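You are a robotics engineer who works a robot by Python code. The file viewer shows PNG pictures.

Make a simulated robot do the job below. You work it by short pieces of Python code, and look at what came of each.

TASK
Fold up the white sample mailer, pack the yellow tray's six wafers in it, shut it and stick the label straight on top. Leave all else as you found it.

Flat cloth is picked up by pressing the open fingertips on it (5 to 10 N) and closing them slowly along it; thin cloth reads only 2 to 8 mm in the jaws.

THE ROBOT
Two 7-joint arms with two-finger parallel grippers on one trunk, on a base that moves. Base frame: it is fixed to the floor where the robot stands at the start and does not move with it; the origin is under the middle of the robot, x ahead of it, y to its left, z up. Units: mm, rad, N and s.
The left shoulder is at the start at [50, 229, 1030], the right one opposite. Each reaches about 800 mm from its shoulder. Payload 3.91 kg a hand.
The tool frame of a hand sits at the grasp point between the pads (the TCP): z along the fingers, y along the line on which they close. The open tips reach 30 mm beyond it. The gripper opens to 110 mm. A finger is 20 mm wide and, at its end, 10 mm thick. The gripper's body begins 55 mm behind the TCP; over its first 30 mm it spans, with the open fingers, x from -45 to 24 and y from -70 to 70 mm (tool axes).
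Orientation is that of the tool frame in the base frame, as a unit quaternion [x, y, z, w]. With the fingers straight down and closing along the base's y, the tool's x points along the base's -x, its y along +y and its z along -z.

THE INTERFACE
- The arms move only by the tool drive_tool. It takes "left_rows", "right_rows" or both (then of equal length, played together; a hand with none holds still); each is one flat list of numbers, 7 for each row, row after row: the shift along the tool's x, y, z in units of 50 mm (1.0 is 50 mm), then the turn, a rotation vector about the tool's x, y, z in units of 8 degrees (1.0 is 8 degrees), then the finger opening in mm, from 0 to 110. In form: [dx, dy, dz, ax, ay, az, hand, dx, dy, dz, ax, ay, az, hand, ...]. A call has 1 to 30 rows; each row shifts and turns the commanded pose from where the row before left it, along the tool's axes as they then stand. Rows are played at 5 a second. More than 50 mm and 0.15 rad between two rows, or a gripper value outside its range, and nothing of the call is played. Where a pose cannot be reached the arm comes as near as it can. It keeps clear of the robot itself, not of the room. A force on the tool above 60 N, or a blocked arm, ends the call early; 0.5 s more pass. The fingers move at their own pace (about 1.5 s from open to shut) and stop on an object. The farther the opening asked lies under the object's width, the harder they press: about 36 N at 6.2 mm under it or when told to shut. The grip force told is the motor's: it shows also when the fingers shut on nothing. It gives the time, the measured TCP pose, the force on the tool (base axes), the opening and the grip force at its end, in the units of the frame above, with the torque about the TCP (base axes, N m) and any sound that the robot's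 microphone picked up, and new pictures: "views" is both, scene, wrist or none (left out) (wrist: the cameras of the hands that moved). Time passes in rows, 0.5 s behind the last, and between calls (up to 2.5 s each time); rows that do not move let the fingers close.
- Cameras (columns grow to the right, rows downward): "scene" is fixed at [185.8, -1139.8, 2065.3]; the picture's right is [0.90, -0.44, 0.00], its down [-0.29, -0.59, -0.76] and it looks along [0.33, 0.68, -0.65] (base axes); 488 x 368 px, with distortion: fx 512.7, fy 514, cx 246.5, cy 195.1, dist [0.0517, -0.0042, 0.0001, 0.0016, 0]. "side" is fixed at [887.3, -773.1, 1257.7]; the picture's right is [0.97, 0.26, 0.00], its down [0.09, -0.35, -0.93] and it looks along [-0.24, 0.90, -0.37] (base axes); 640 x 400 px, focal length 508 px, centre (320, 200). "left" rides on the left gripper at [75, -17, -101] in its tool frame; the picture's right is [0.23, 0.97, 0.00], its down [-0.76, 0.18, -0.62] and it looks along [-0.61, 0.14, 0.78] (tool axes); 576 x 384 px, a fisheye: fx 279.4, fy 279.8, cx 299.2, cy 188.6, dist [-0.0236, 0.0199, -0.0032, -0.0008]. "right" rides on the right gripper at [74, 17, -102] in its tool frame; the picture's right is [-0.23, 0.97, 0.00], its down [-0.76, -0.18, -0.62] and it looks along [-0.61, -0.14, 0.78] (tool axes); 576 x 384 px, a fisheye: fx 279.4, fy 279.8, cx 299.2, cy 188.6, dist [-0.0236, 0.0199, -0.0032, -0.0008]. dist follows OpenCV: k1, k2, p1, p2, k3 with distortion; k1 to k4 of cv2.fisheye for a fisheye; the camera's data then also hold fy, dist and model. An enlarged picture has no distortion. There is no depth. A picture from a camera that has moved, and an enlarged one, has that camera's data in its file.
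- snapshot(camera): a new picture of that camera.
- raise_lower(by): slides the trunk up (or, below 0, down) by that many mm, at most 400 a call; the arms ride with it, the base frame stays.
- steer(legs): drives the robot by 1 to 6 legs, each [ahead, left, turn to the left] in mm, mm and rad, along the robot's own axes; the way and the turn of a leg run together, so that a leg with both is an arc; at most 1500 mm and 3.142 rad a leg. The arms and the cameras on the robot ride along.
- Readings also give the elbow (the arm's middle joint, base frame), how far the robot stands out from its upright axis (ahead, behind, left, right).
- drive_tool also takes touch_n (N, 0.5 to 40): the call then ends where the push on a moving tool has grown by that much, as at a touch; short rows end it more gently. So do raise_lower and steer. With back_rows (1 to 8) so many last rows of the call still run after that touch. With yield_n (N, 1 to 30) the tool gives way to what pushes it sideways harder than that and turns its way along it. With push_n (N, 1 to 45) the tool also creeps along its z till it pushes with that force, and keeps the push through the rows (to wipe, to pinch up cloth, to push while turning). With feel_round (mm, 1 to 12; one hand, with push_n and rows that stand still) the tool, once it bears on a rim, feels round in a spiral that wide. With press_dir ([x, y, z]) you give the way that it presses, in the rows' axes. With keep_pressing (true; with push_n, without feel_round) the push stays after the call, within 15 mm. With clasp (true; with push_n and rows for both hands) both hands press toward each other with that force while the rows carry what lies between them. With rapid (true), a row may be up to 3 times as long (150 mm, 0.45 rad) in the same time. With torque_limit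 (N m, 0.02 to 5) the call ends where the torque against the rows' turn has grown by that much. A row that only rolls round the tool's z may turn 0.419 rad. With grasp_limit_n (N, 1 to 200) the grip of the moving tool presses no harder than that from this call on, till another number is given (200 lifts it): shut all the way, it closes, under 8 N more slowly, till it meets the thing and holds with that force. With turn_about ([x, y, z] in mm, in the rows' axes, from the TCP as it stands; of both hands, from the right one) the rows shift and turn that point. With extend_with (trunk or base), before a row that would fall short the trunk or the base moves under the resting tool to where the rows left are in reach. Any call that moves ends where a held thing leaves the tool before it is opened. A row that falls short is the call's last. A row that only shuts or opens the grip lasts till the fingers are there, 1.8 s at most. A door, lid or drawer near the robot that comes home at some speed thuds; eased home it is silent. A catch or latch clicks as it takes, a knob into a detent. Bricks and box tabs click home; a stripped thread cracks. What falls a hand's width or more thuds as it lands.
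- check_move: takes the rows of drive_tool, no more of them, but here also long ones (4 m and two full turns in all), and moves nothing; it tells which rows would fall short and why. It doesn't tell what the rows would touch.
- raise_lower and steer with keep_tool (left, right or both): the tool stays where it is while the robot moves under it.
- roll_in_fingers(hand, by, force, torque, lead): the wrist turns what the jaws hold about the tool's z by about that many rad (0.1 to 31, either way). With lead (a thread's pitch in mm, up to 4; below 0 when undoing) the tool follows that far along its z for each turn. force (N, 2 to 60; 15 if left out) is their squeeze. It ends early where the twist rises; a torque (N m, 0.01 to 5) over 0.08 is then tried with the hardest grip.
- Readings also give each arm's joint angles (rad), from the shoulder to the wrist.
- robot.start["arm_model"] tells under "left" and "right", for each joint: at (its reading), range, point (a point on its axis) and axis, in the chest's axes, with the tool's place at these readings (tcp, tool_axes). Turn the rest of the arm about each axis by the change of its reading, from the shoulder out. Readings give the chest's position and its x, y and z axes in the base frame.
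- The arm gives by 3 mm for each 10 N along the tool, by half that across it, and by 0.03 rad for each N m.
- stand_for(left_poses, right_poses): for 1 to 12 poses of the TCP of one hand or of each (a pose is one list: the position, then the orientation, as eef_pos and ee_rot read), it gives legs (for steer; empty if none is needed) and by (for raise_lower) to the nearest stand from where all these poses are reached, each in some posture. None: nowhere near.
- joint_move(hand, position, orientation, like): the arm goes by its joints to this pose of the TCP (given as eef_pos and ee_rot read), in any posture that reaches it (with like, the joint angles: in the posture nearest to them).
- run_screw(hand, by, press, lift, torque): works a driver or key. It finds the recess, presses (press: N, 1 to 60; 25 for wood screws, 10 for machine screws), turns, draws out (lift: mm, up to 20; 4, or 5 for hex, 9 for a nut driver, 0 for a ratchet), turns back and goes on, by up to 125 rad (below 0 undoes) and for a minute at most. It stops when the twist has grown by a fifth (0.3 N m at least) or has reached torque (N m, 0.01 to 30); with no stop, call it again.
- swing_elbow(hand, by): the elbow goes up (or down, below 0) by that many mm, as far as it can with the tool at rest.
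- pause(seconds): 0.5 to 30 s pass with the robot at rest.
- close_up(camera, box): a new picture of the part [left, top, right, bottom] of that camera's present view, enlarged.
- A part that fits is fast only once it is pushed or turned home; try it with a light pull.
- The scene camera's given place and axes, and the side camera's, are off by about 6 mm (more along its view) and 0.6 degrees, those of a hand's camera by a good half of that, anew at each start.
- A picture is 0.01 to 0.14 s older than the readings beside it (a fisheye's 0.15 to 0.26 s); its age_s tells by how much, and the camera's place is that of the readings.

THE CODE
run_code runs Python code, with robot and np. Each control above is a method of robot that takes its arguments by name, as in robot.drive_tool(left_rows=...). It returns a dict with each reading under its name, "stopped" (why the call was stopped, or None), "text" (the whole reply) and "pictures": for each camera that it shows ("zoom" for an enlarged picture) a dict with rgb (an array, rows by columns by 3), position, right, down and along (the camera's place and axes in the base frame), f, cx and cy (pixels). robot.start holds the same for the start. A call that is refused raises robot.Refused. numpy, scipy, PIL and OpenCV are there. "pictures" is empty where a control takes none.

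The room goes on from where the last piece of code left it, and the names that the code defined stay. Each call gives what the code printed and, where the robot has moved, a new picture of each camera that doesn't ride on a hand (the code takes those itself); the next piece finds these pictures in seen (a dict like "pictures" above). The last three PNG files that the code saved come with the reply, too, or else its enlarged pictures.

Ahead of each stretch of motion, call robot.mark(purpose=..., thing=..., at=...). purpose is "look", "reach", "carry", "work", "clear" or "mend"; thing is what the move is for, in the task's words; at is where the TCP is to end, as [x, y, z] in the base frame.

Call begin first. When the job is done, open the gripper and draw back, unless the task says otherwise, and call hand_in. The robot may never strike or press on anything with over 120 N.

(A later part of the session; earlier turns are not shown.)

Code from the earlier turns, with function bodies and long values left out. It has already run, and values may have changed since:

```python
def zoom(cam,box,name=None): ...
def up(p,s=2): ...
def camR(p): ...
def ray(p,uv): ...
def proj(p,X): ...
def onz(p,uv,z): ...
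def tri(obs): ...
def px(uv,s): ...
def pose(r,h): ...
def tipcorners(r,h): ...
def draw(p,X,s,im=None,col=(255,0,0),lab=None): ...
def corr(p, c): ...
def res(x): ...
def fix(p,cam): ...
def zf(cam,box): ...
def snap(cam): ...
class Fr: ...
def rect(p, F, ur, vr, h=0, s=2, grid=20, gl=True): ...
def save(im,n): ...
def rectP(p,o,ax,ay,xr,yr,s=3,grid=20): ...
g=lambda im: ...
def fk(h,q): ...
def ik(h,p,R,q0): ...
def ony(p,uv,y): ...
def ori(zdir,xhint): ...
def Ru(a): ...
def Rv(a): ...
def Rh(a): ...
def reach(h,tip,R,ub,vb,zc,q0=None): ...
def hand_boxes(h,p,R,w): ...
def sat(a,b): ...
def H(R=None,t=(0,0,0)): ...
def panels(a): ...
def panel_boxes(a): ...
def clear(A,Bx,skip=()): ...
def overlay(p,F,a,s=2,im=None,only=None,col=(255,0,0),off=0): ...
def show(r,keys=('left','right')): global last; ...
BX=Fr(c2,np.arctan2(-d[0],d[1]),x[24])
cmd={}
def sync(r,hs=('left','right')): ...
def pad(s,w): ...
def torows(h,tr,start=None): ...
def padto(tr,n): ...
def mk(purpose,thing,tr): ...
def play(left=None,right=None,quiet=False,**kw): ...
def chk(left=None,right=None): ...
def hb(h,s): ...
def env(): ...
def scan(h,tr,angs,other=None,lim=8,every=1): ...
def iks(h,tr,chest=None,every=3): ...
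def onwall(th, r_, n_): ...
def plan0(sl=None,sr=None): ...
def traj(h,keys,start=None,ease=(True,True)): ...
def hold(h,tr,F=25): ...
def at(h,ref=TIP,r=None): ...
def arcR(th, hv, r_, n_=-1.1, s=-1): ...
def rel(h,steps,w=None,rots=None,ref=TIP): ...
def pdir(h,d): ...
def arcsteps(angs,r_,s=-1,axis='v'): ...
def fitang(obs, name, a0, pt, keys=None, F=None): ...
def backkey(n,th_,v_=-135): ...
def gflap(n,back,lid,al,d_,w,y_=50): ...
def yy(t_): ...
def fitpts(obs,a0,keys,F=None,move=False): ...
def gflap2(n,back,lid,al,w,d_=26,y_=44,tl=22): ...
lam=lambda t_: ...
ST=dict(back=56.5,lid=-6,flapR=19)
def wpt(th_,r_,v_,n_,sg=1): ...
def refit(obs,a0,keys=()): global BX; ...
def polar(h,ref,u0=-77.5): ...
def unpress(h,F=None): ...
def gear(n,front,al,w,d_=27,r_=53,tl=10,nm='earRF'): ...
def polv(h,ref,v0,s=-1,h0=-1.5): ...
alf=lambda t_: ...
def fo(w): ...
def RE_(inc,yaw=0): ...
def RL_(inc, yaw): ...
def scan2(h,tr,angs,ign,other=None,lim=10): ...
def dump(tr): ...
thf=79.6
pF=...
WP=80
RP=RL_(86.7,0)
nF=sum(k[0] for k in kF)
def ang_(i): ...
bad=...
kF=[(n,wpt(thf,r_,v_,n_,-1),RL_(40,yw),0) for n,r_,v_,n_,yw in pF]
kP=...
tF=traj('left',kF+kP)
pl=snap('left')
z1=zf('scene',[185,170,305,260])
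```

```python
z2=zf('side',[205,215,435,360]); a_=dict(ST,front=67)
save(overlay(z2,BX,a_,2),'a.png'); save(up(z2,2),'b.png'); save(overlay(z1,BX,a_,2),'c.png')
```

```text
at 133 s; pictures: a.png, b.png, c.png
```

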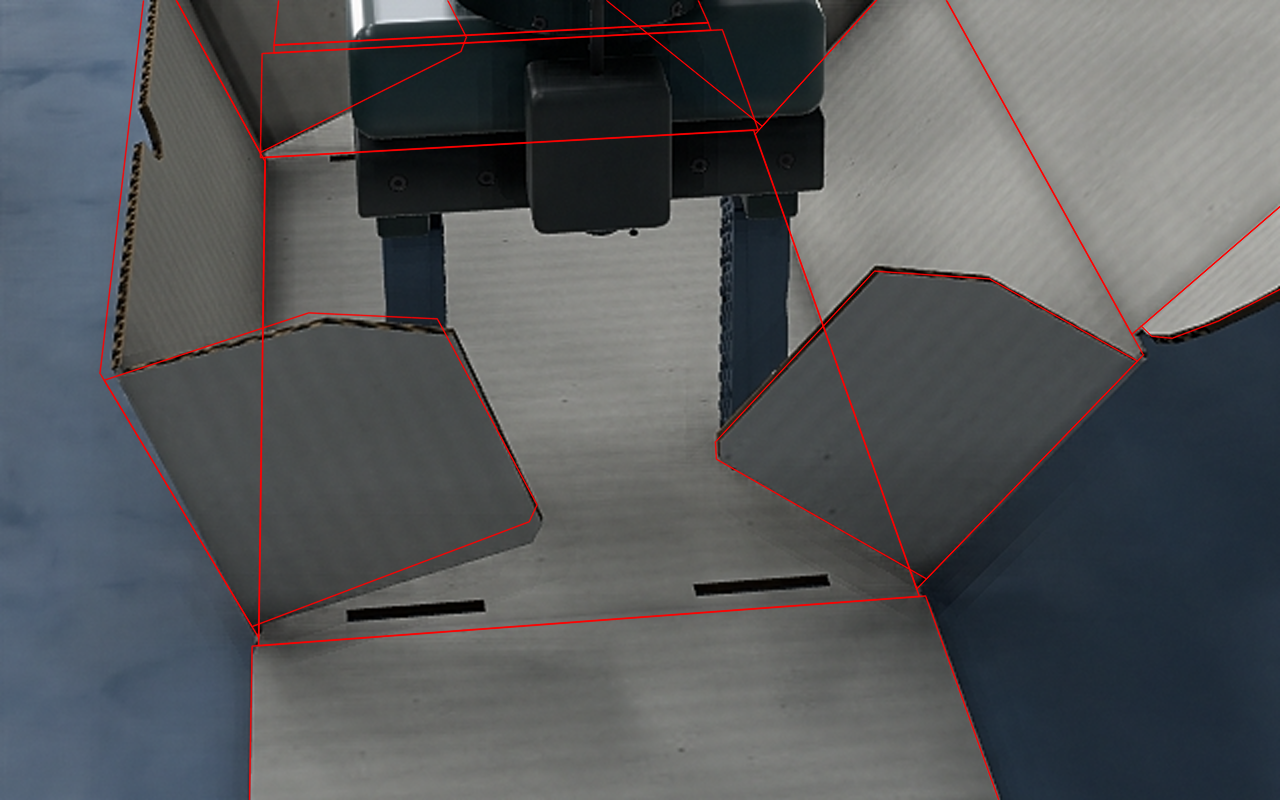

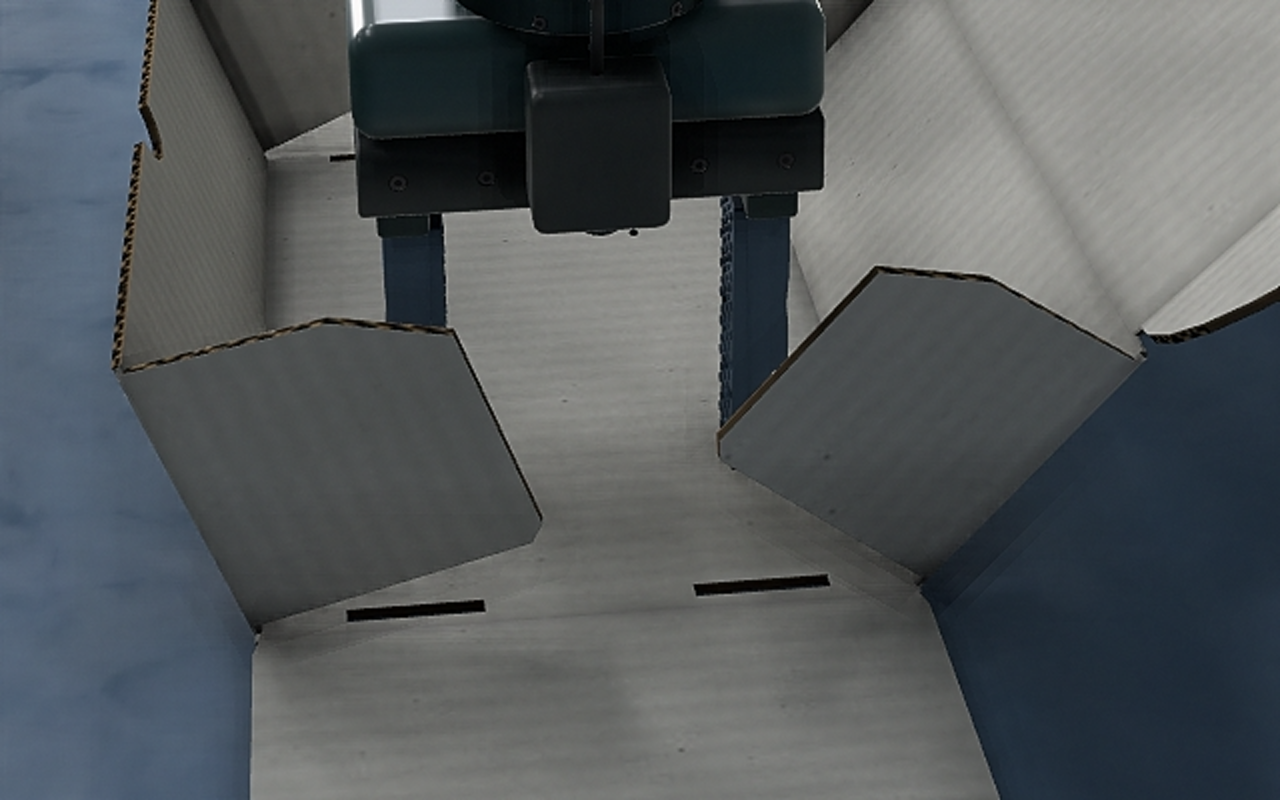

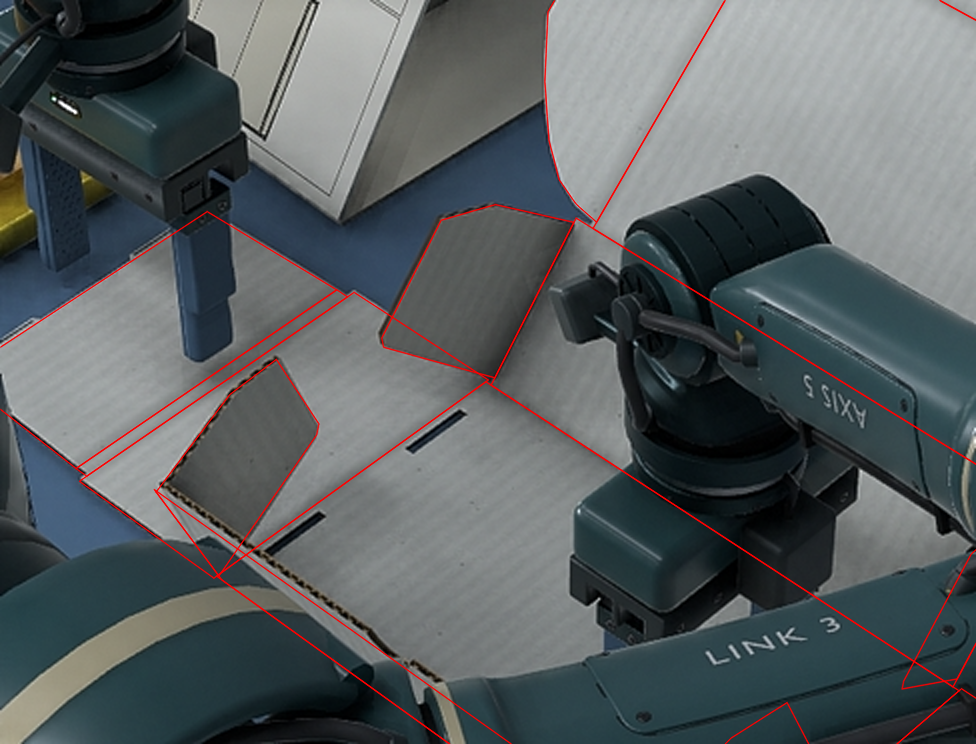

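```python
sy=np.sign(panels({})['earRF'][1][3][1])
x_=fitpts([(z2,2,(453,332),'earRF',(73.5,61*sy,0)),(z2,2,(328,320),'earRF',(48.5,74*sy,0)),(z2,2,(541,519),'earRF',(73.5,7*sy,0)),(z2,2,(876,269),'earRB',(73.5,-61*sy,0)),(z2,2,(989,278),'earRB',(48.5,-74*sy,0))],ST,['front','earRF','back','earRB'])
ST.update(dict(zip(['front','earRF','back','earRB'],x_)))
print(at('left',pad(1,WP)),at('left',pad(-1,WP)))
sync(last,['left']); cmd['left']=(cmd['left'][0],cmd['left'][1],float(WP))
tr=traj('left',[(2,(0,292.6,2.5),RP,WP,pad(1,WP))])
p_,R_,w_=tr[-1]
tr+=[(p_-np.array([0,0,2.*k]),R_,w_) for k in range(1,6)]
mk('reach','free edge of the left end flap',tr[:5])
r=play(left=tr,touch_n=3)
print(at('left',pad(1,WP)),at('left',pad(-1,WP)))
zl=zf('left',[290,90,440,220]); save(overlay(zl,BX,ST,2,off=1.5),'a.png')
```

```text
{'front': 69.6, 'earRF': 83.2, 'back': 49.2, 'earRB': 80.4} [ 0.5 -0.5 -1.1 -0.9  1.1  1.  -0.5  0.1  0.5 -0.1]
[  1.7 297.6   8.6] [  0.5 217.7  13.5]
t 134.9 stopped: stopped in row 7 (left hand): the force on the tool changed by as much as was asked; the commanded pose now lies on the row's line, as far along as the tool got
left tip [  0.  252.4   0. ] z [0.0, -0.05, -1.0] x [-1.0, 0.0, -0.0] F [-0.1  1.   0. ] w 79.8 0.0 elb [-158.8  513.4  268.3] q [1.44, 1.0, -1.69, 2.08, -1.72, 1.36, -1.99]
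["left joints allow a turn about the tool's z of: [0.873, -5.061]", "stopped in row 7 (left hand): the force on the tool changed by as much as was asked; the commanded pose now lies on the row's line, as far along as the tool got"]
   left meas-cmd [0. 0. 0.] [0. 0. 0.] tq [-0.02, 0.03, 0.02]
[  0.1 292.4  -1.9] [ -0.  212.5   2. ]
at 135 s; pictures: scene, side, a.png
```

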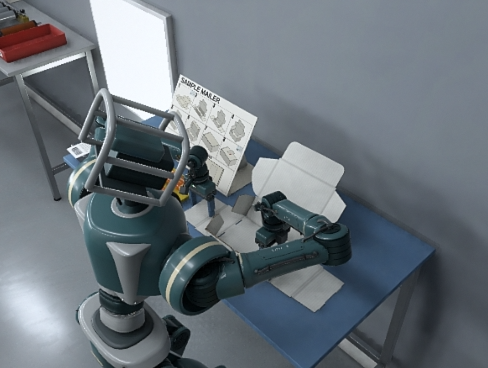

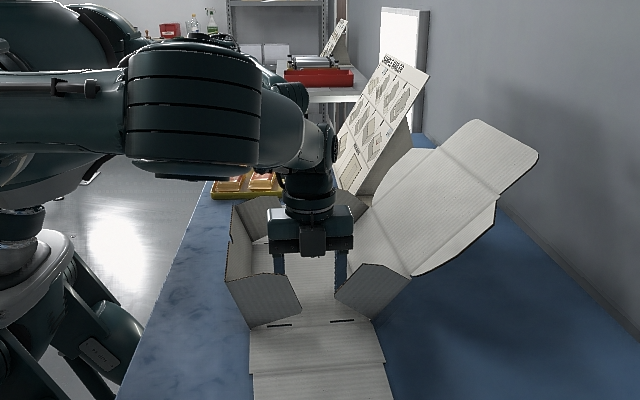

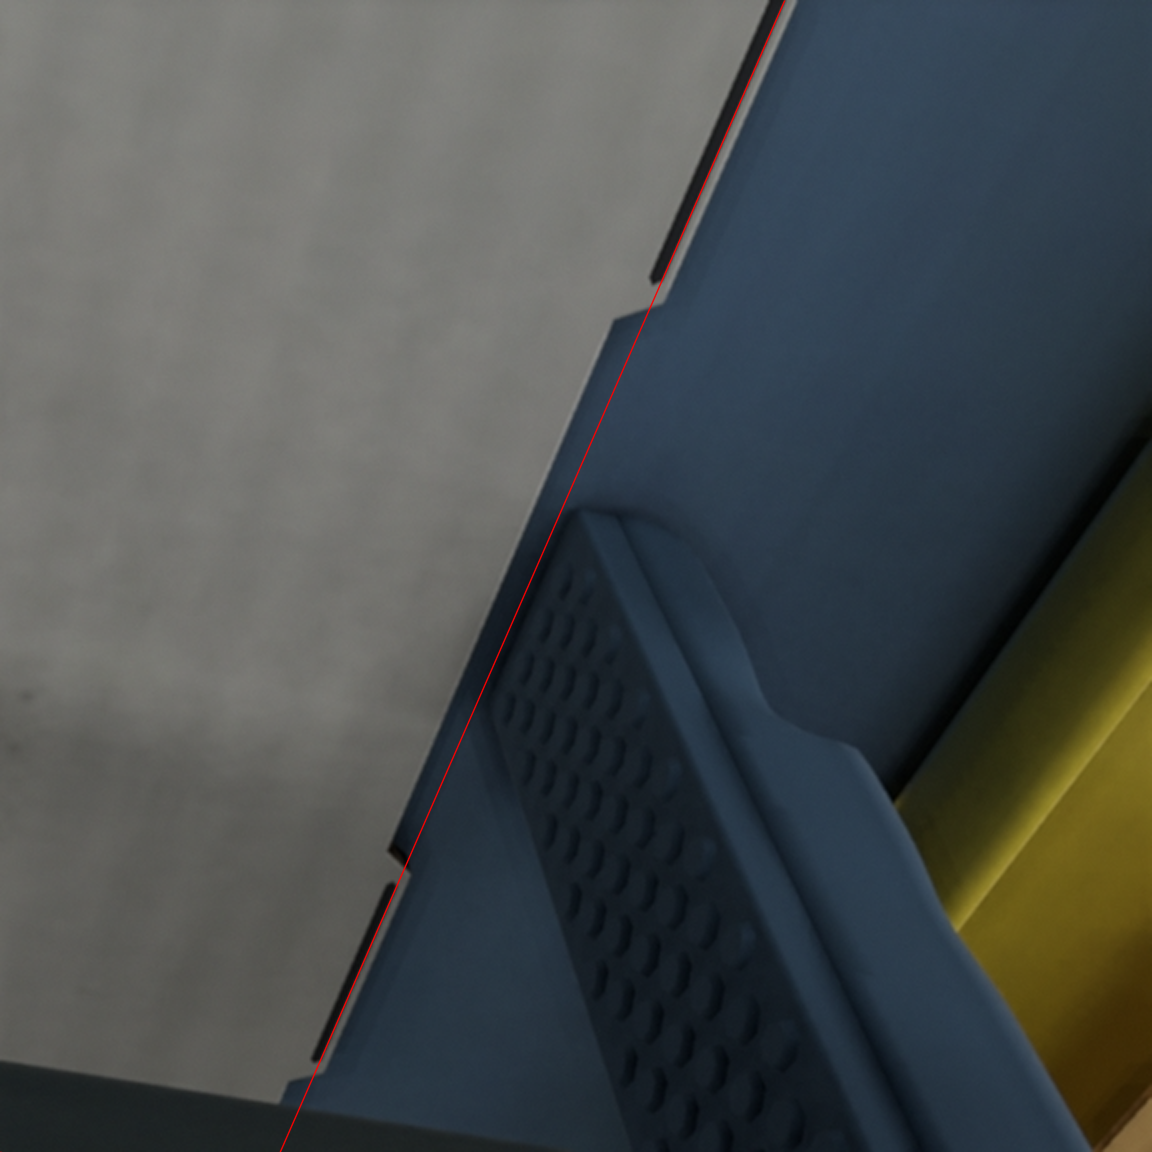

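```python
def edge(a,L=75.5):
    t_=np.radians(a); return np.array([6.5*np.cos(t_/2)+L*np.cos(t_)+1.5*np.sin(t_),6.5*np.sin(t_/2)+L*np.sin(t_)-1.5*np.cos(t_)])
def poke(h,s,gap,w,angs=(9,12.5,16.5,21,26,31,36,41,46,51,55)):
    keep=cmd[h]
    t1=rel(h,[(0,-s*gap*0.6,-0.3),(0,-s*gap*0.4,0),(0,-s*0.5,0),(0,0,0),(0,0,0)]); cmd[h]=t1[-1]
    ys=np.sign((BX.R.inv()*cmd[h][1]).apply([0,1,0])[1])*s
    t2=rel(h,[(0,-s*0.1,0),(0,-s*0.15,0),(0,-s*0.2,0)],rots=[Ru(s*1.1),Ru(s*1.8),Ru(s*2.5)],ref=pad(-ys,w)); cmd[h]=t2[-1]
    P=np.array([edge(a) for a in (5.5,)+tuple(angs)]); D=np.diff(P,axis=0)
    t3=rel(h,[(0,s*(d[0]-0.15),d[1]) for d in D]); cmd[h]=keep
    return t1+t2+t3
tr=poke('left',1,4.3,WP)
for p_,R_,w_ in tr: print(np.round(BX.l(p_+R_.apply(pad(1,WP))),1),np.round(BX.l(p_+R_.apply(pad(-1,WP))),1))
scan2('left',tr,ST,('inL','topL','outL','table'))
```

```text
[  0.1 289.8  -2.2] [ -0.  209.9   1.7]
[  0.1 288.1  -2.2] [ -0.  208.2   1.7]
[  0.1 287.6  -2.2] [ -0.  207.7   1.7]
[  0.1 287.6  -2.2] [ -0.  207.7   1.7]
[  0.1 287.6  -2.2] [ -0.  207.7   1.7]
[  0.1 287.5  -0.7] [ -0.  207.6   1.7]
[  0.1 287.4   1.8] [ -0.  207.4   1.7]
[  0.1 287.1   5.3] [ -0.  207.2   1.7]
[  0.1 286.5  10.1] [ -0.  206.6   6.5]
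[  0.1 285.6  14.9] [ -0.  205.6  11.2]
[  0.1 284.2  20.2] [ -0.  204.2  16.6]
[  0.1 282.2  26.1] [ -0.  202.3  22.5]
[  0.1 279.5  32.5] [ -0.  199.5  28.9]
[  0.1 276.2  38.6] [ -0.  196.3  35. ]
[  0.1 272.5  44.4] [ -0.  192.5  40.8]
[  0.1 268.2  49.9] [ -0.  188.3  46.3]
[  0.1 263.5  55.1] [ -0.  183.6  51.5]
[  0.1 258.4  59.8] [ -0.  178.5  56.2]
[  0.1 254.   63.3] [ -0.  174.1  59.6]
at 135 s; pictures: none, as the robot has not moved
```

```python
mk('work','lift the inner wall of the left end flap',tr)
r=play(left=tr,push_n=5,press_dir=pdir('left',(0,-1,0)))
print(at('left',pad(1,WP)),at('left',pad(-1,WP)))
pl=snap('left'); z1=zf('scene',[170,160,290,250])
a_=dict(ST,topL=27,inL=27)
save(overlay(z1,BX,a_,2),'a.png'); save(overlay(pl,BX,a_,2),'b.png')
```

```text
t 139.2 stopped: None
left tip [  1.9 224.9  63.1] z [-0.0, 0.04, -1.0] x [-1.0, 0.0, 0.0] F [ 0.4 -0.1 -0.2] w 79.8 0.1 elb [-127.6  487.   293.7] q [1.56, 0.88, -1.61, 2.08, -1.6, 1.57, -1.88]
["left joints allow a turn about the tool's z of: [1.047, -4.887]"]
   left meas-cmd [0. 0. 0.] [0. 0. 0.] tq [0.01, 0.02, -0.02]
[  2.  264.9  64.7] [  1.8 185.   61.6]
at 139 s; pictures: scene, side, a.png, b.png
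```

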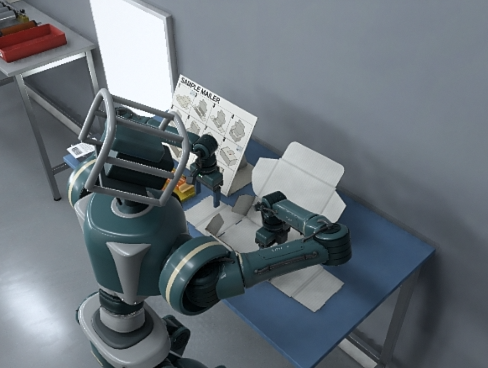

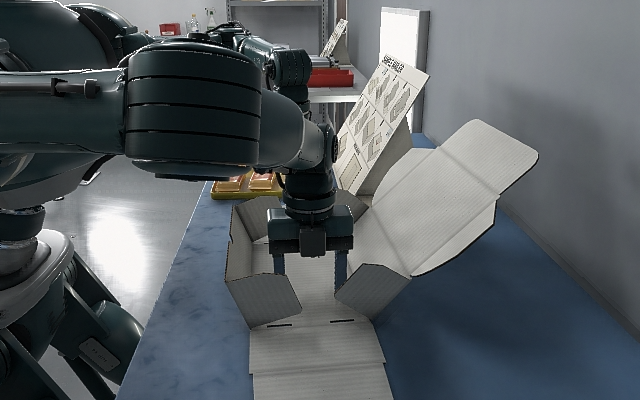

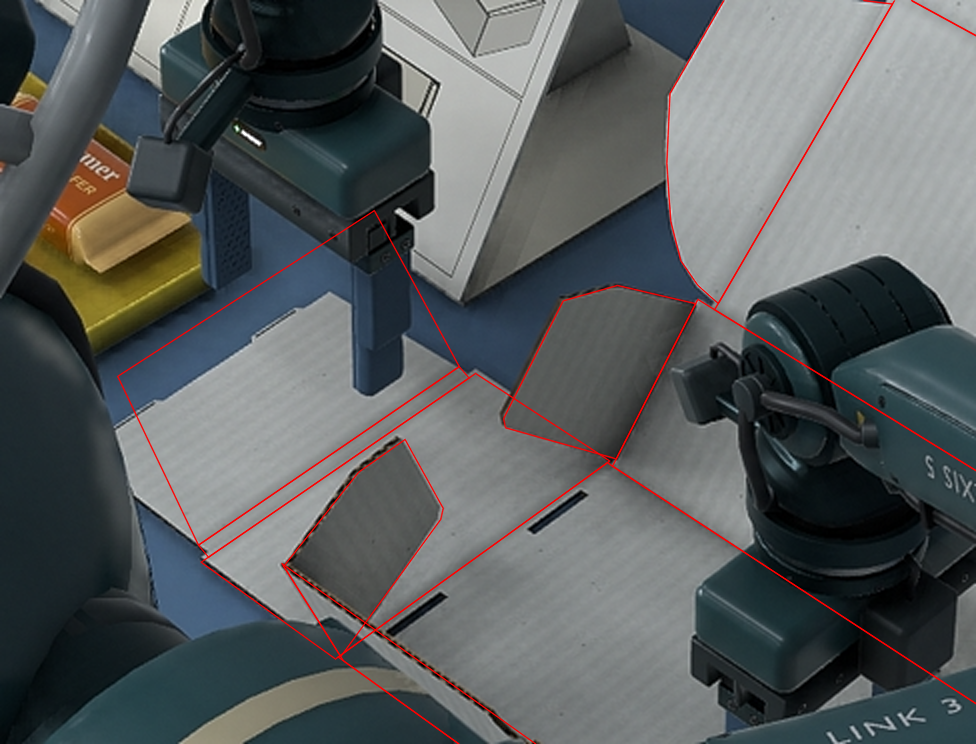

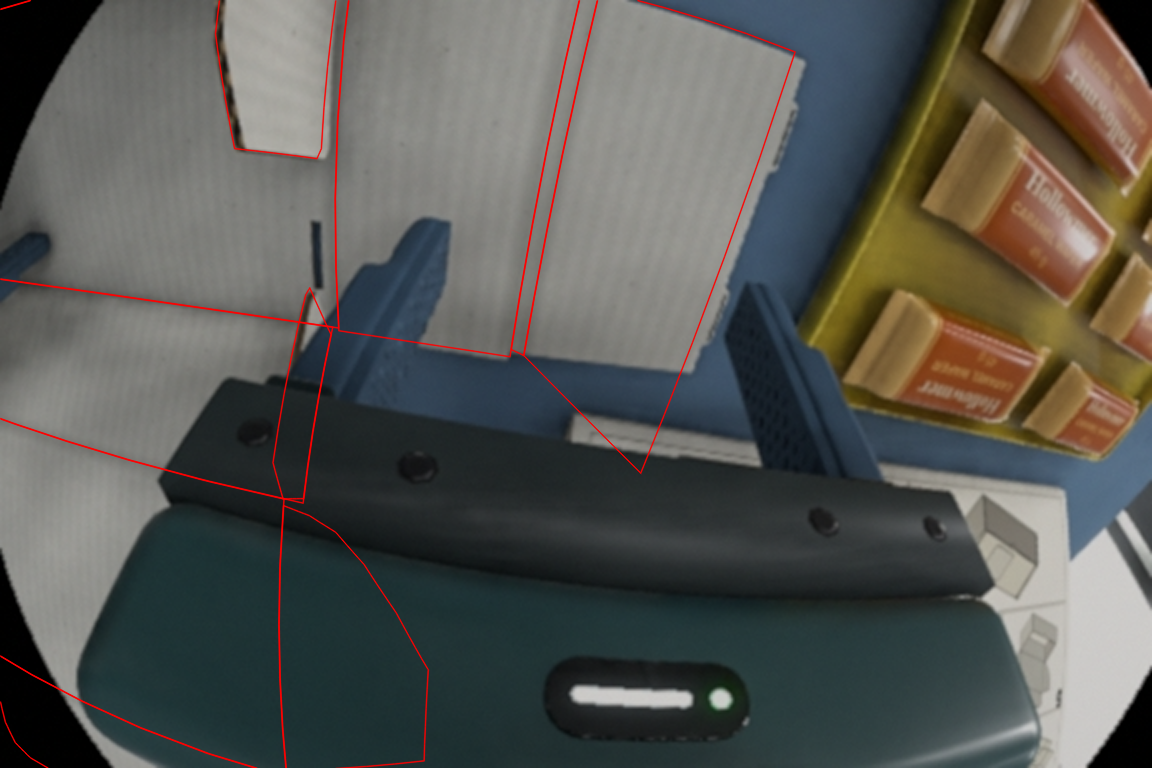

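```python
print(r['text'])
P=panels(ST); print([BX.l(BX.w((P['inL'][0]@np.r_[75.5,y_,0,1])[:3])) for y_ in(72,-72)])
X,e=tri([(z1,px((331,292),2)),(pl,px((692,372),2))]); print(BX.l(X),e)
z3=zf('left',[300,10,440,200]); z4=zf('scene',[178,185,238,235])
save(overlay(z3,BX,ST,2,off=1.5,only=('inL','topL','outL')),'a.png'); save(overlay(z4,BX,ST,2,off=1.5,only=('inL','topL','outL')),'b.png')
```

```text
time_s: 139.2
left_eef_pos: [605.1, 82.9, 956.2]
left_ee_rot: [-0.186, 0.982, 0.019, -0.005]
left_contact_force: [0.4, 0.0, -0.2]
left_torque: [0.0, 0.02, -0.02]
left_grip_width: 79.8
left_finger_force: 0.1
left_joint angles: [1.564, 0.878, -1.613, 2.079, -1.604, 1.571, -1.88]
left_elbow: [404.2, 297.3, 1156.2]
right_eef_pos: [712.8, -180.9, 892.2]
right_ee_rot: [0.561, 0.828, 0.002, 0.0]
right_contact_force: [-0.8, -6.3, 36.7]
right_still pressing with: 38
right_torque: [-0.3, 0.29, 0.05]
right_grip_width: 70.0
right_finger_force: 0.0
right_joint angles: [1.688, 0.518, -1.96, 1.878, -1.571, 1.222, -0.295]
right_elbow: [719.2, -462.5, 1184.2]
left joints allow a turn about the tool's z of: [1.047, -4.887]
trunk travel left (down, up): [-379.0, 124.0]
robot x, y, heading: [295.9, -216.8, 0.311]
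stands out: [467.0, 295.0, 514.0, 433.0]
chest position: [292.9, -216.7, 1158.6]
chest axes: [[0.9512, 0.3085, 0.0027], [-0.3085, 0.9512, -0.0001], [-0.0026, -0.0008, 1.0]]
[array([-72. , 288. ,  -1.5]), array([ 72. , 288. ,  -1.5])]
[ 71.3 287.8   0.1] [0.3, 0.3]
at 139 s; pictures: a.png, b.png
```

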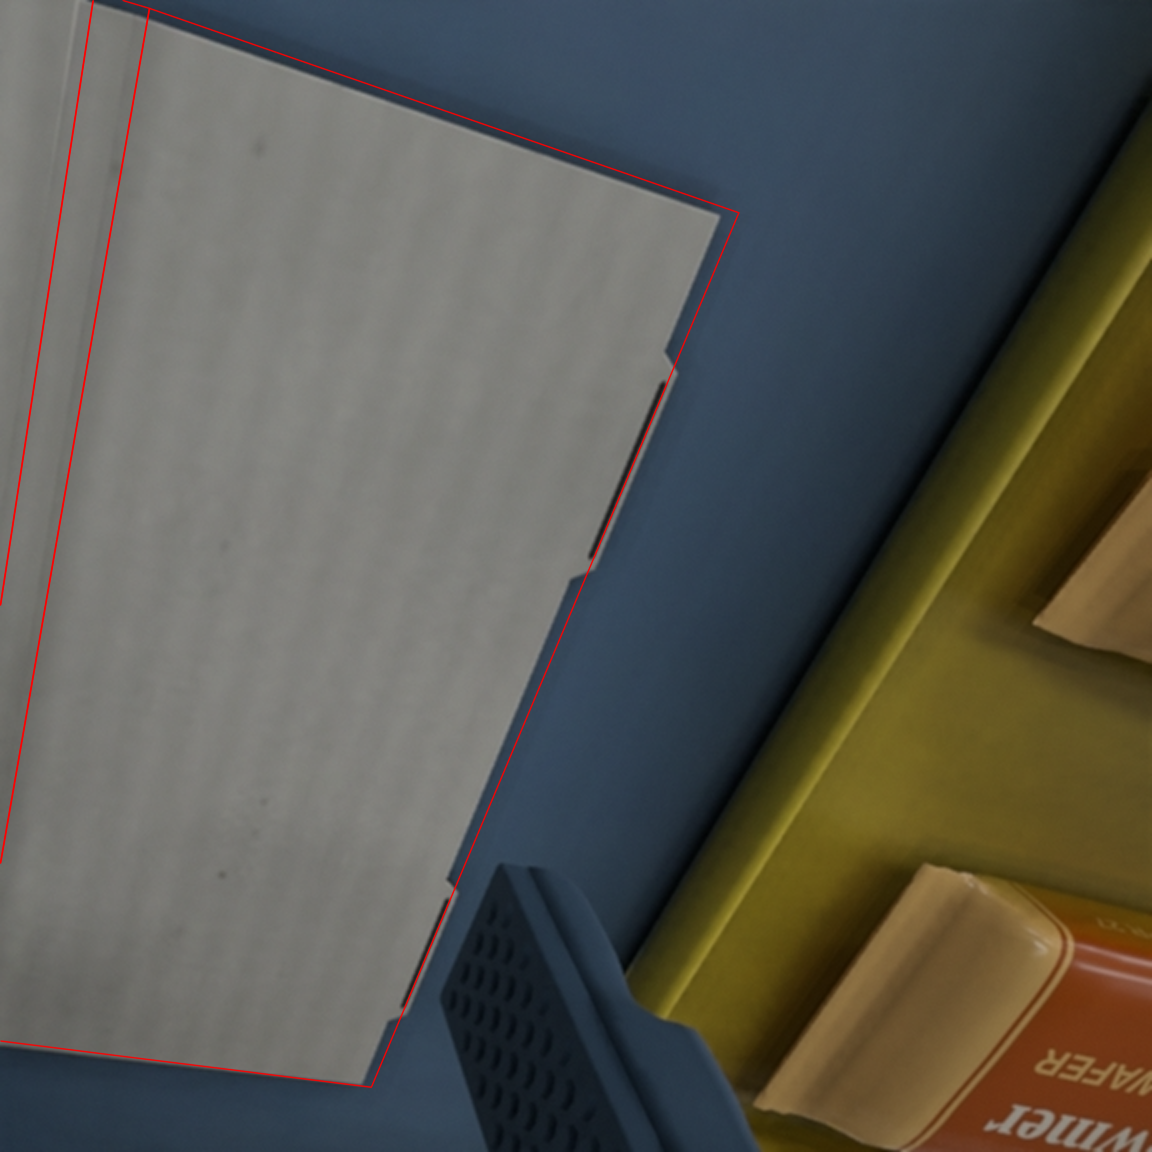

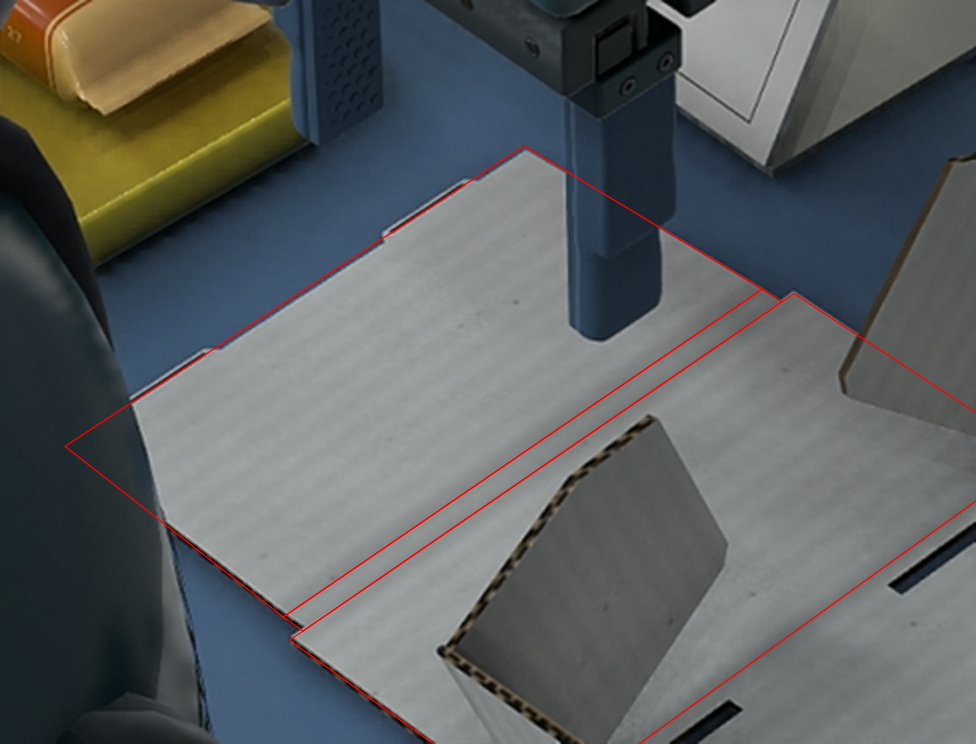

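```python
tr=traj('left',[(2,(0,289,26),RL_(88,0),WP,pad(1,WP)),(3,(0,291,2.0),RP,WP,pad(1,WP))])
p_,R_,w_=tr[-1]
tt=[(p_-np.array([0,0,1.5*k]),R_,w_) for k in range(1,7)]
mk('mend','free edge of the left end flap',tt[:3])
r=play(left=tr,quiet=True); print(at('left',pad(1,WP)))
r=play(left=tt,touch_n=3)
print(at('left',pad(1,WP)),at('left',pad(-1,WP)))
v0=at('left',pad(1,WP))
tr=rel('left',[(0,-1.5,-0.4),(0,-.5,0),(0,0,0),(0,0,0),(0,0,0),(0,0,1.3),(0,0,2),(0,-.1,3),(0,-.3,4),(0,-.7,4),(0,-.9,4),(0,0,0)])
mk('work','lift the inner wall of the left end flap',tr)
r=play(left=tr,push_n=7,press_dir=pdir('left',(0,-1,0)))
print(at('left',pad(1,WP)),at('left',pad(-1,WP)))
z3=zf('left',[200,60,440,240]); z4=zf('scene',[178,175,258,240]); a_=dict(ST,topL=7,inL=7)
save(overlay(z3,BX,a_,2,off=1.5,only=('inL','topL','outL')),'a.png'); save(overlay(z4,BX,a_,2,off=1.5,only=('inL','topL','outL')),'b.png')
```

```text
t 140.7 stopped: None
["left joints allow a turn about the tool's z of: [0.873, -5.061]"]
   left meas-cmd [-1.   1.8 -0.2] [ 0.4 -0.1  0.2] tq [-0.0, -0.01, -0.03]
[ -1.1 293.    2. ]
t 142.1 stopped: stopped in row 5 (left hand): the force on the tool changed by as much as was asked; the commanded pose now lies on the row's line, as far along as the tool got
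left tip [ -0.3 252.3   0. ] z [0.0, -0.05, -1.0] x [-1.0, -0.0, -0.0] F [-0.4 -0.2 -0.1] w 79.8 0.1 elb [-160.1  512.7  265.4] q [1.42, 1.01, -1.66, 2.08, -1.73, 1.38, -1.99]
["left joints allow a turn about the tool's z of: [0.873, -5.061]", "stopped in row 5 (left hand): the force on the tool changed by as much as was asked; the commanded pose now lies on the row's line, as far along as the tool got"]
   left meas-cmd [0. 0. 0.] [0. 0. 0.] tq [0.01, -0.0, 0.03]
[ -0.4 292.2  -2. ] [ -0.2 212.3   2.1]
t 144.7 stopped: None
left tip [ -1.6 246.9  17.6] z [-0.0, -0.04, -1.0] x [-1.0, -0.01, 0.0] F [-0.8  7.3  0.3] w 81.1 3.0 elb [-156.4  508.1  271. ] q [1.44, 0.99, -1.63, 2.09, -1.69, 1.42, -1.96]
["left joints allow a turn about the tool's z of: [1.047, -4.887]"]
   left meas-cmd [0. 0. 0.] [0. 0. 0.] tq [0.23, -0.01, -0.01]
[ -1.9 286.8  15.8] [ -1.3 206.9  19.4]
at 145 s; pictures: scene, side, a.png, b.png
```

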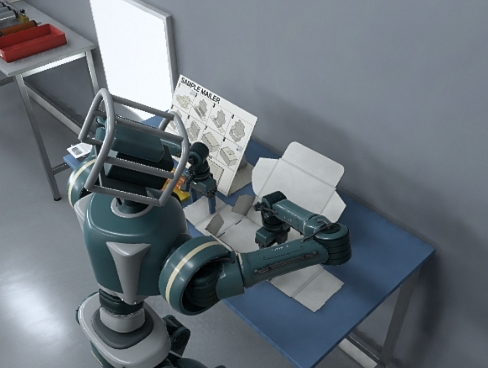

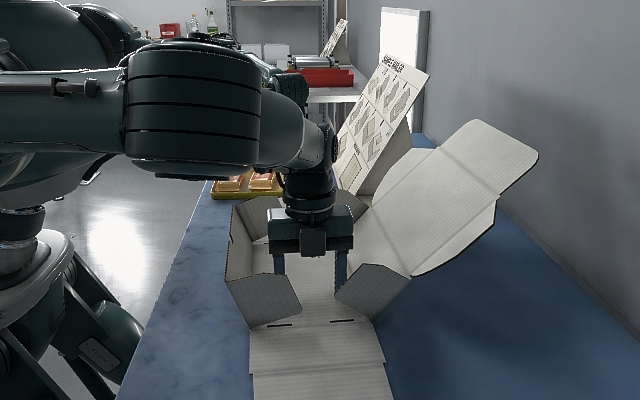

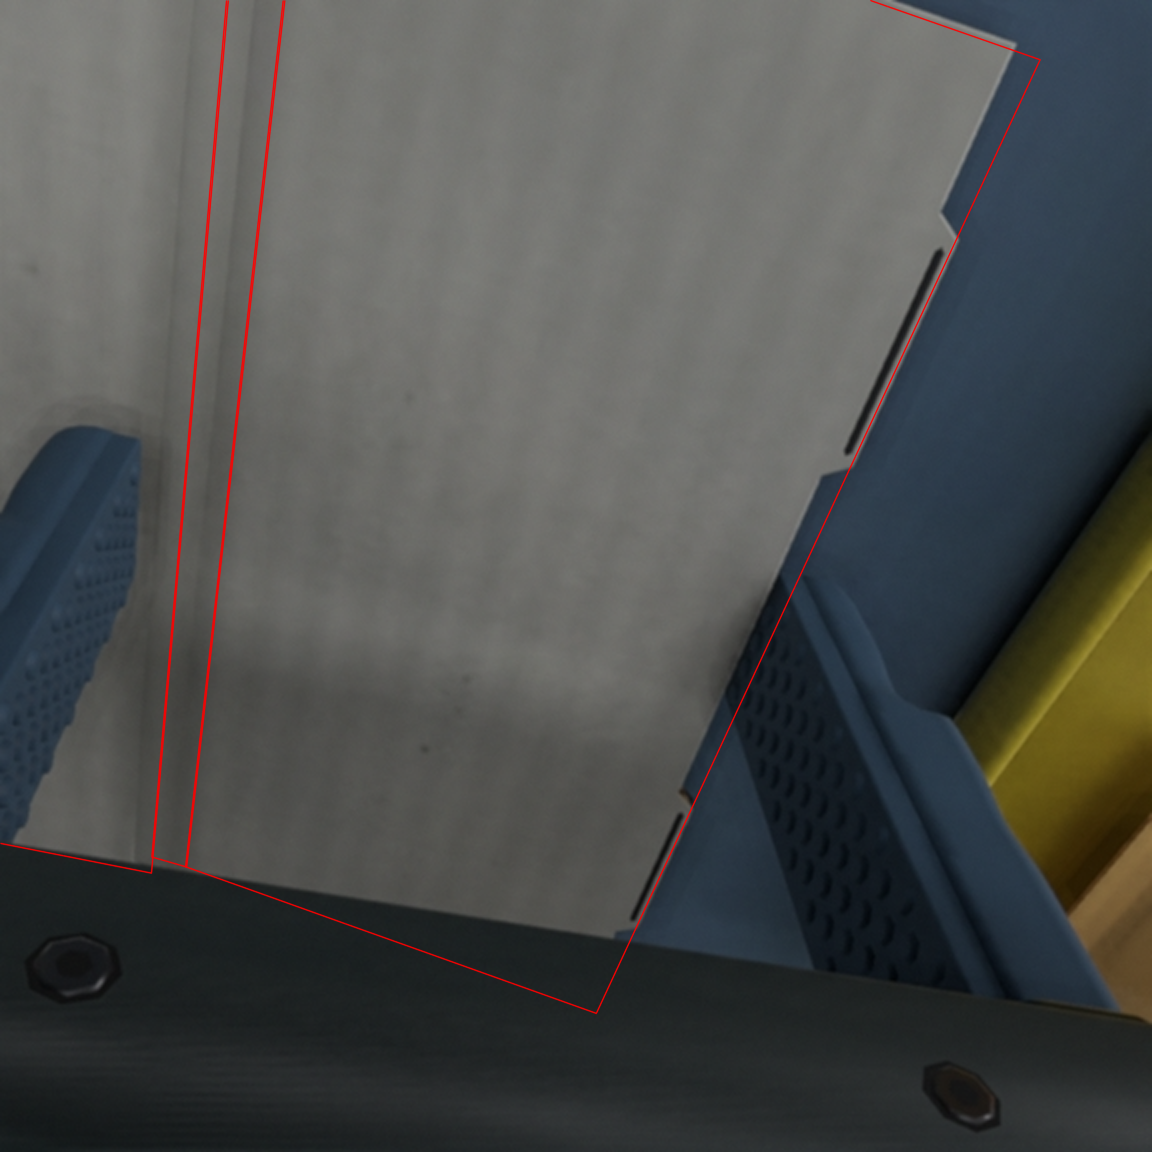

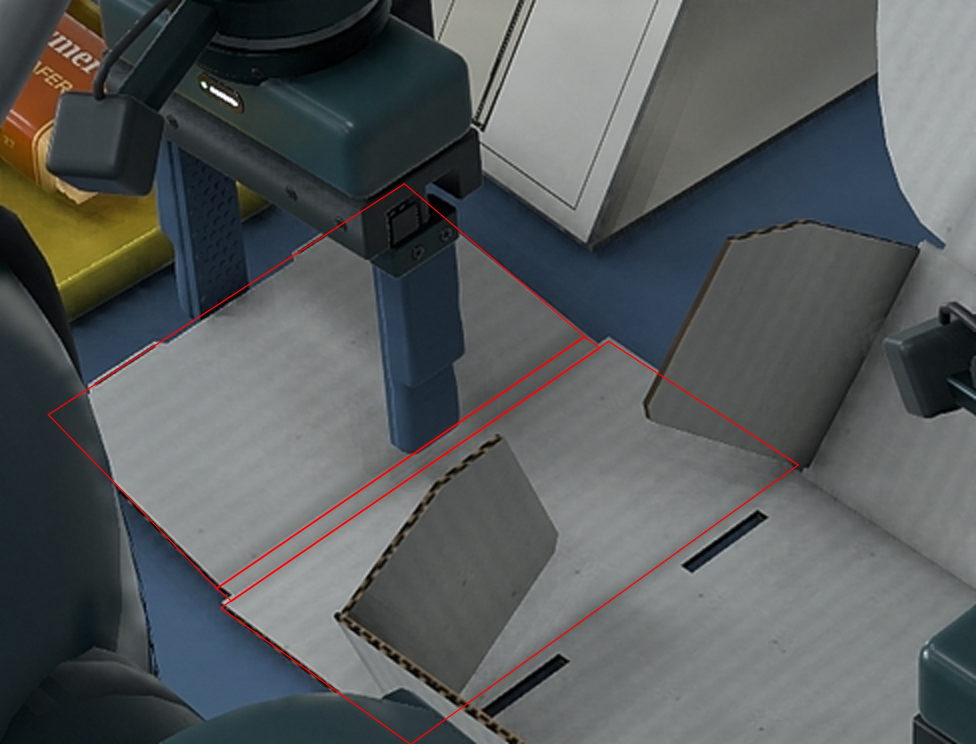

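```python
angs=(13.7,18,23,29,35,41,47,53,59,65)
P=np.array([edge(a) for a in angs]); D=np.diff(P,axis=0)
t1=rel('left',[(0,d[0]-0.35,d[1]) for d in D]+[(0,-8,1),(0,-9,0),(0,-8,-0.5),(0,-3,0),(0,0,0)])
for p_,R_,w_ in t1: print(np.round(BX.l(p_+R_.apply(pad(1,WP))),1))
t2=traj('left',[(3,(0,252,66),RL_(82,0),70,pad(1,70)),(3,(0,305,58),RL_(64,0),20,pad(1,20))],start=t1[-1])
tr=t1+t2
scan2('left',tr,dict(ST,topL=15,inL=15),('inL',))
mk('work','crease the inner wall of the left end flap',t1)
r=play(left=tr)
z3=snap('left'); z4=zf('scene',[178,165,268,240]); a_=dict(ST,topL=15,inL=15)
save(overlay(z3,BX,a_,2,off=1.5,only=('inL','topL','outL')),'a.png'); save(overlay(z4,BX,a_,2,off=1.5,only=('inL','topL','outL')),'b.png')
```

```text
[ -1.9 285.   21.6]
[ -1.9 282.4  28.1]
[ -1.9 278.7  35.6]
[ -1.9 274.2  42.7]
[ -1.9 269.   49.3]
[ -1.9 263.1  55.4]
[ -1.9 256.7  60.9]
[ -1.9 249.7  65.8]
[ -1.9 242.3  69.9]
[ -1.9 234.3  70.9]
[ -1.9 225.3  70.9]
[ -1.9 217.3  70.4]
[ -1.9 214.3  70.4]
[ -1.9 214.3  70.4]
t 149.8 stopped: None
left tip [  0.5 291.1  62. ] z [0.0, -0.45, -0.89] x [-1.0, 0.0, -0.0] F [-0.5 -0.2  0.5] w 19.7 0.1 elb [-256.8  561.8  277.9] q [1.34, 1.36, -1.44, 2.04, -1.3, 1.2, -2.48]
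["left joints allow a turn about the tool's z of: [0.524, -5.411]"]
   left meas-cmd [ 0.5 -4.6 -0.5] [-0.7 -0.1 -0.1] tq [0.03, -0.02, -0.03]
at 150 s; pictures: scene, side, a.png, b.png
```

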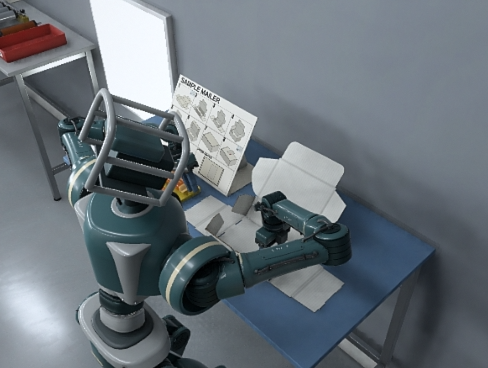

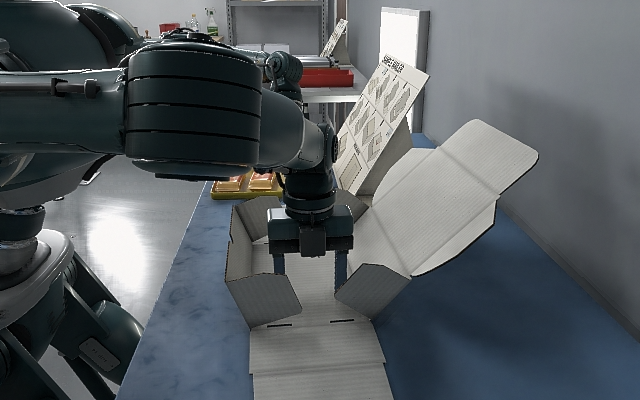

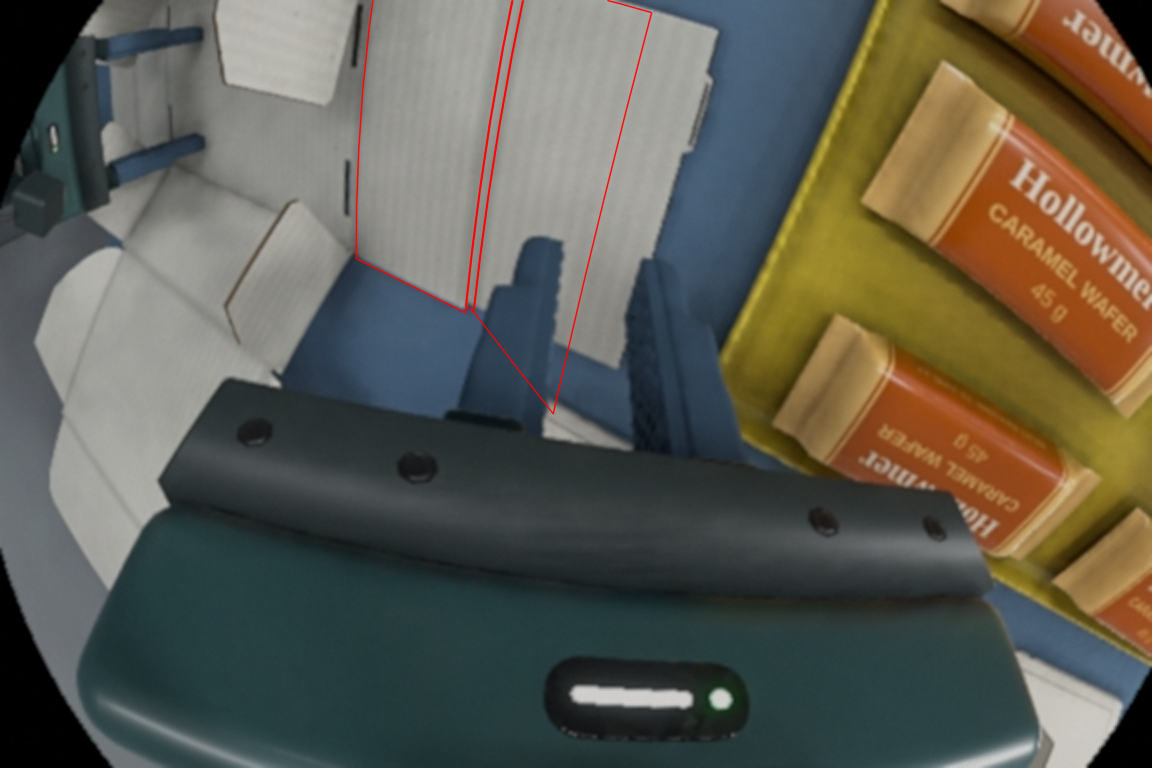

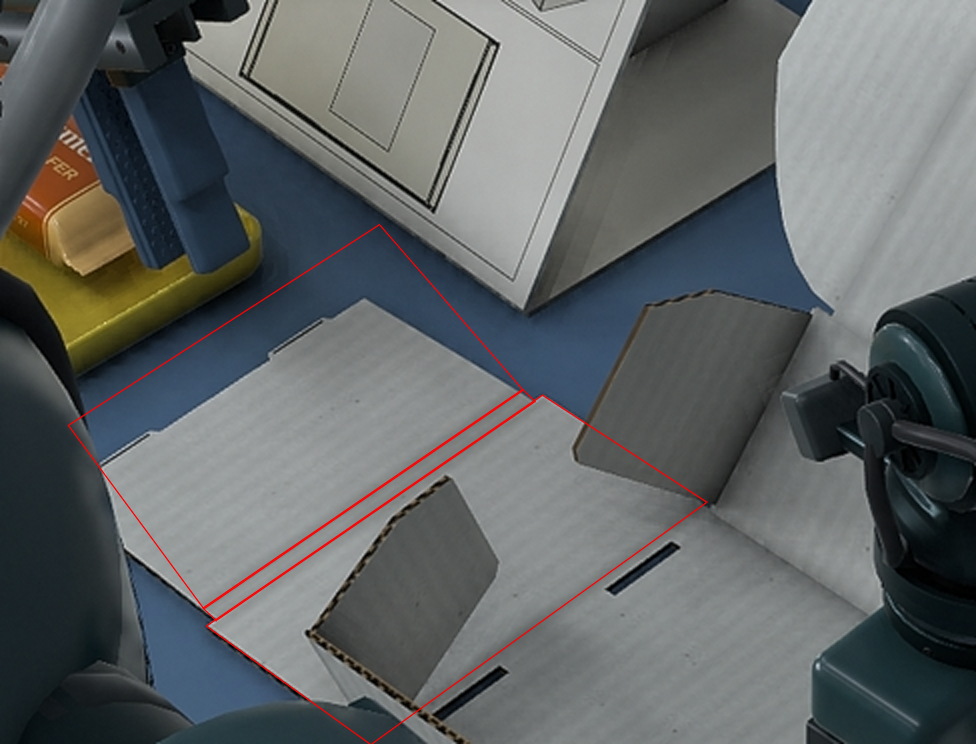

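```python
sync(last,['left']); cmd['left']=(cmd['left'][0],cmd['left'][1],20.)
WP=110; RP=RL_(87.7,0)
tr=traj('left',[(3,(4,296,30),RL_(80,0),80,pad(1,80)),(3,(6,290.5,6),RP,WP,pad(1,WP)),(1,(6,290.3,3),RP,WP,pad(1,WP))])
p_,R_,w_=tr[-1]
tt=[(p_-np.array([0,0,1.5*k]),R_,w_) for k in range(1,8)]
scan2('left',tr,ST,('inL','topL','outL','table'))
mk('mend','free edge of the left end flap',tt[:3])
r=play(left=tr,quiet=True); g0=at('left',pad(1,WP)); print(g0,r['left_grip_width'])
dv=float(np.clip(290.5-g0[1],-4,4))
tt=rel('left',[(0,dv,-1.5)]+[(0,0,-1.5)]*6)
r=play(left=tt,touch_n=3)
print(at('left',pad(1,WP)),at('left',pad(-1,WP)))
zl=zf('left',[330,110,450,220]); save(overlay(zl,BX,ST,2,off=1.5),'a.png')
```

```text
t 151.5 stopped: None
["left joints allow a turn about the tool's z of: [1.047, -4.887]"]
   left meas-cmd [ 1.3  1.5 -1.1] [ 0.4 -0.1 -0.1] tq [0.03, 0.03, -0.02]
[  7.5 292.    2.3] 109.7
t 153.1 stopped: stopped in row 5 (left hand): the force on the tool changed by as much as was asked; the commanded pose now lies on the row's line, as far along as the tool got
left tip [  6.  236.8   0.7] z [0.0, -0.04, -1.0] x [-1.0, 0.01, -0.0] F [-0.2 -0.8 -0.4] w 109.7 0.0 elb [-143.9  502.   257.5] q [1.39, 0.94, -1.62, 2.05, -1.74, 1.42, -1.96]
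["left joints allow a turn about the tool's z of: [1.047, -5.061]", "stopped in row 5 (left hand): the force on the tool changed by as much as was asked; the commanded pose now lies on the row's line, as far along as the tool got"]
   left meas-cmd [0. 0. 0.] [0. 0. 0.] tq [-0.01, -0.03, -0.02]
[  6.4 291.7  -1.3] [  5.6 181.8   2.8]
at 153 s; pictures: scene, side, a.png
```

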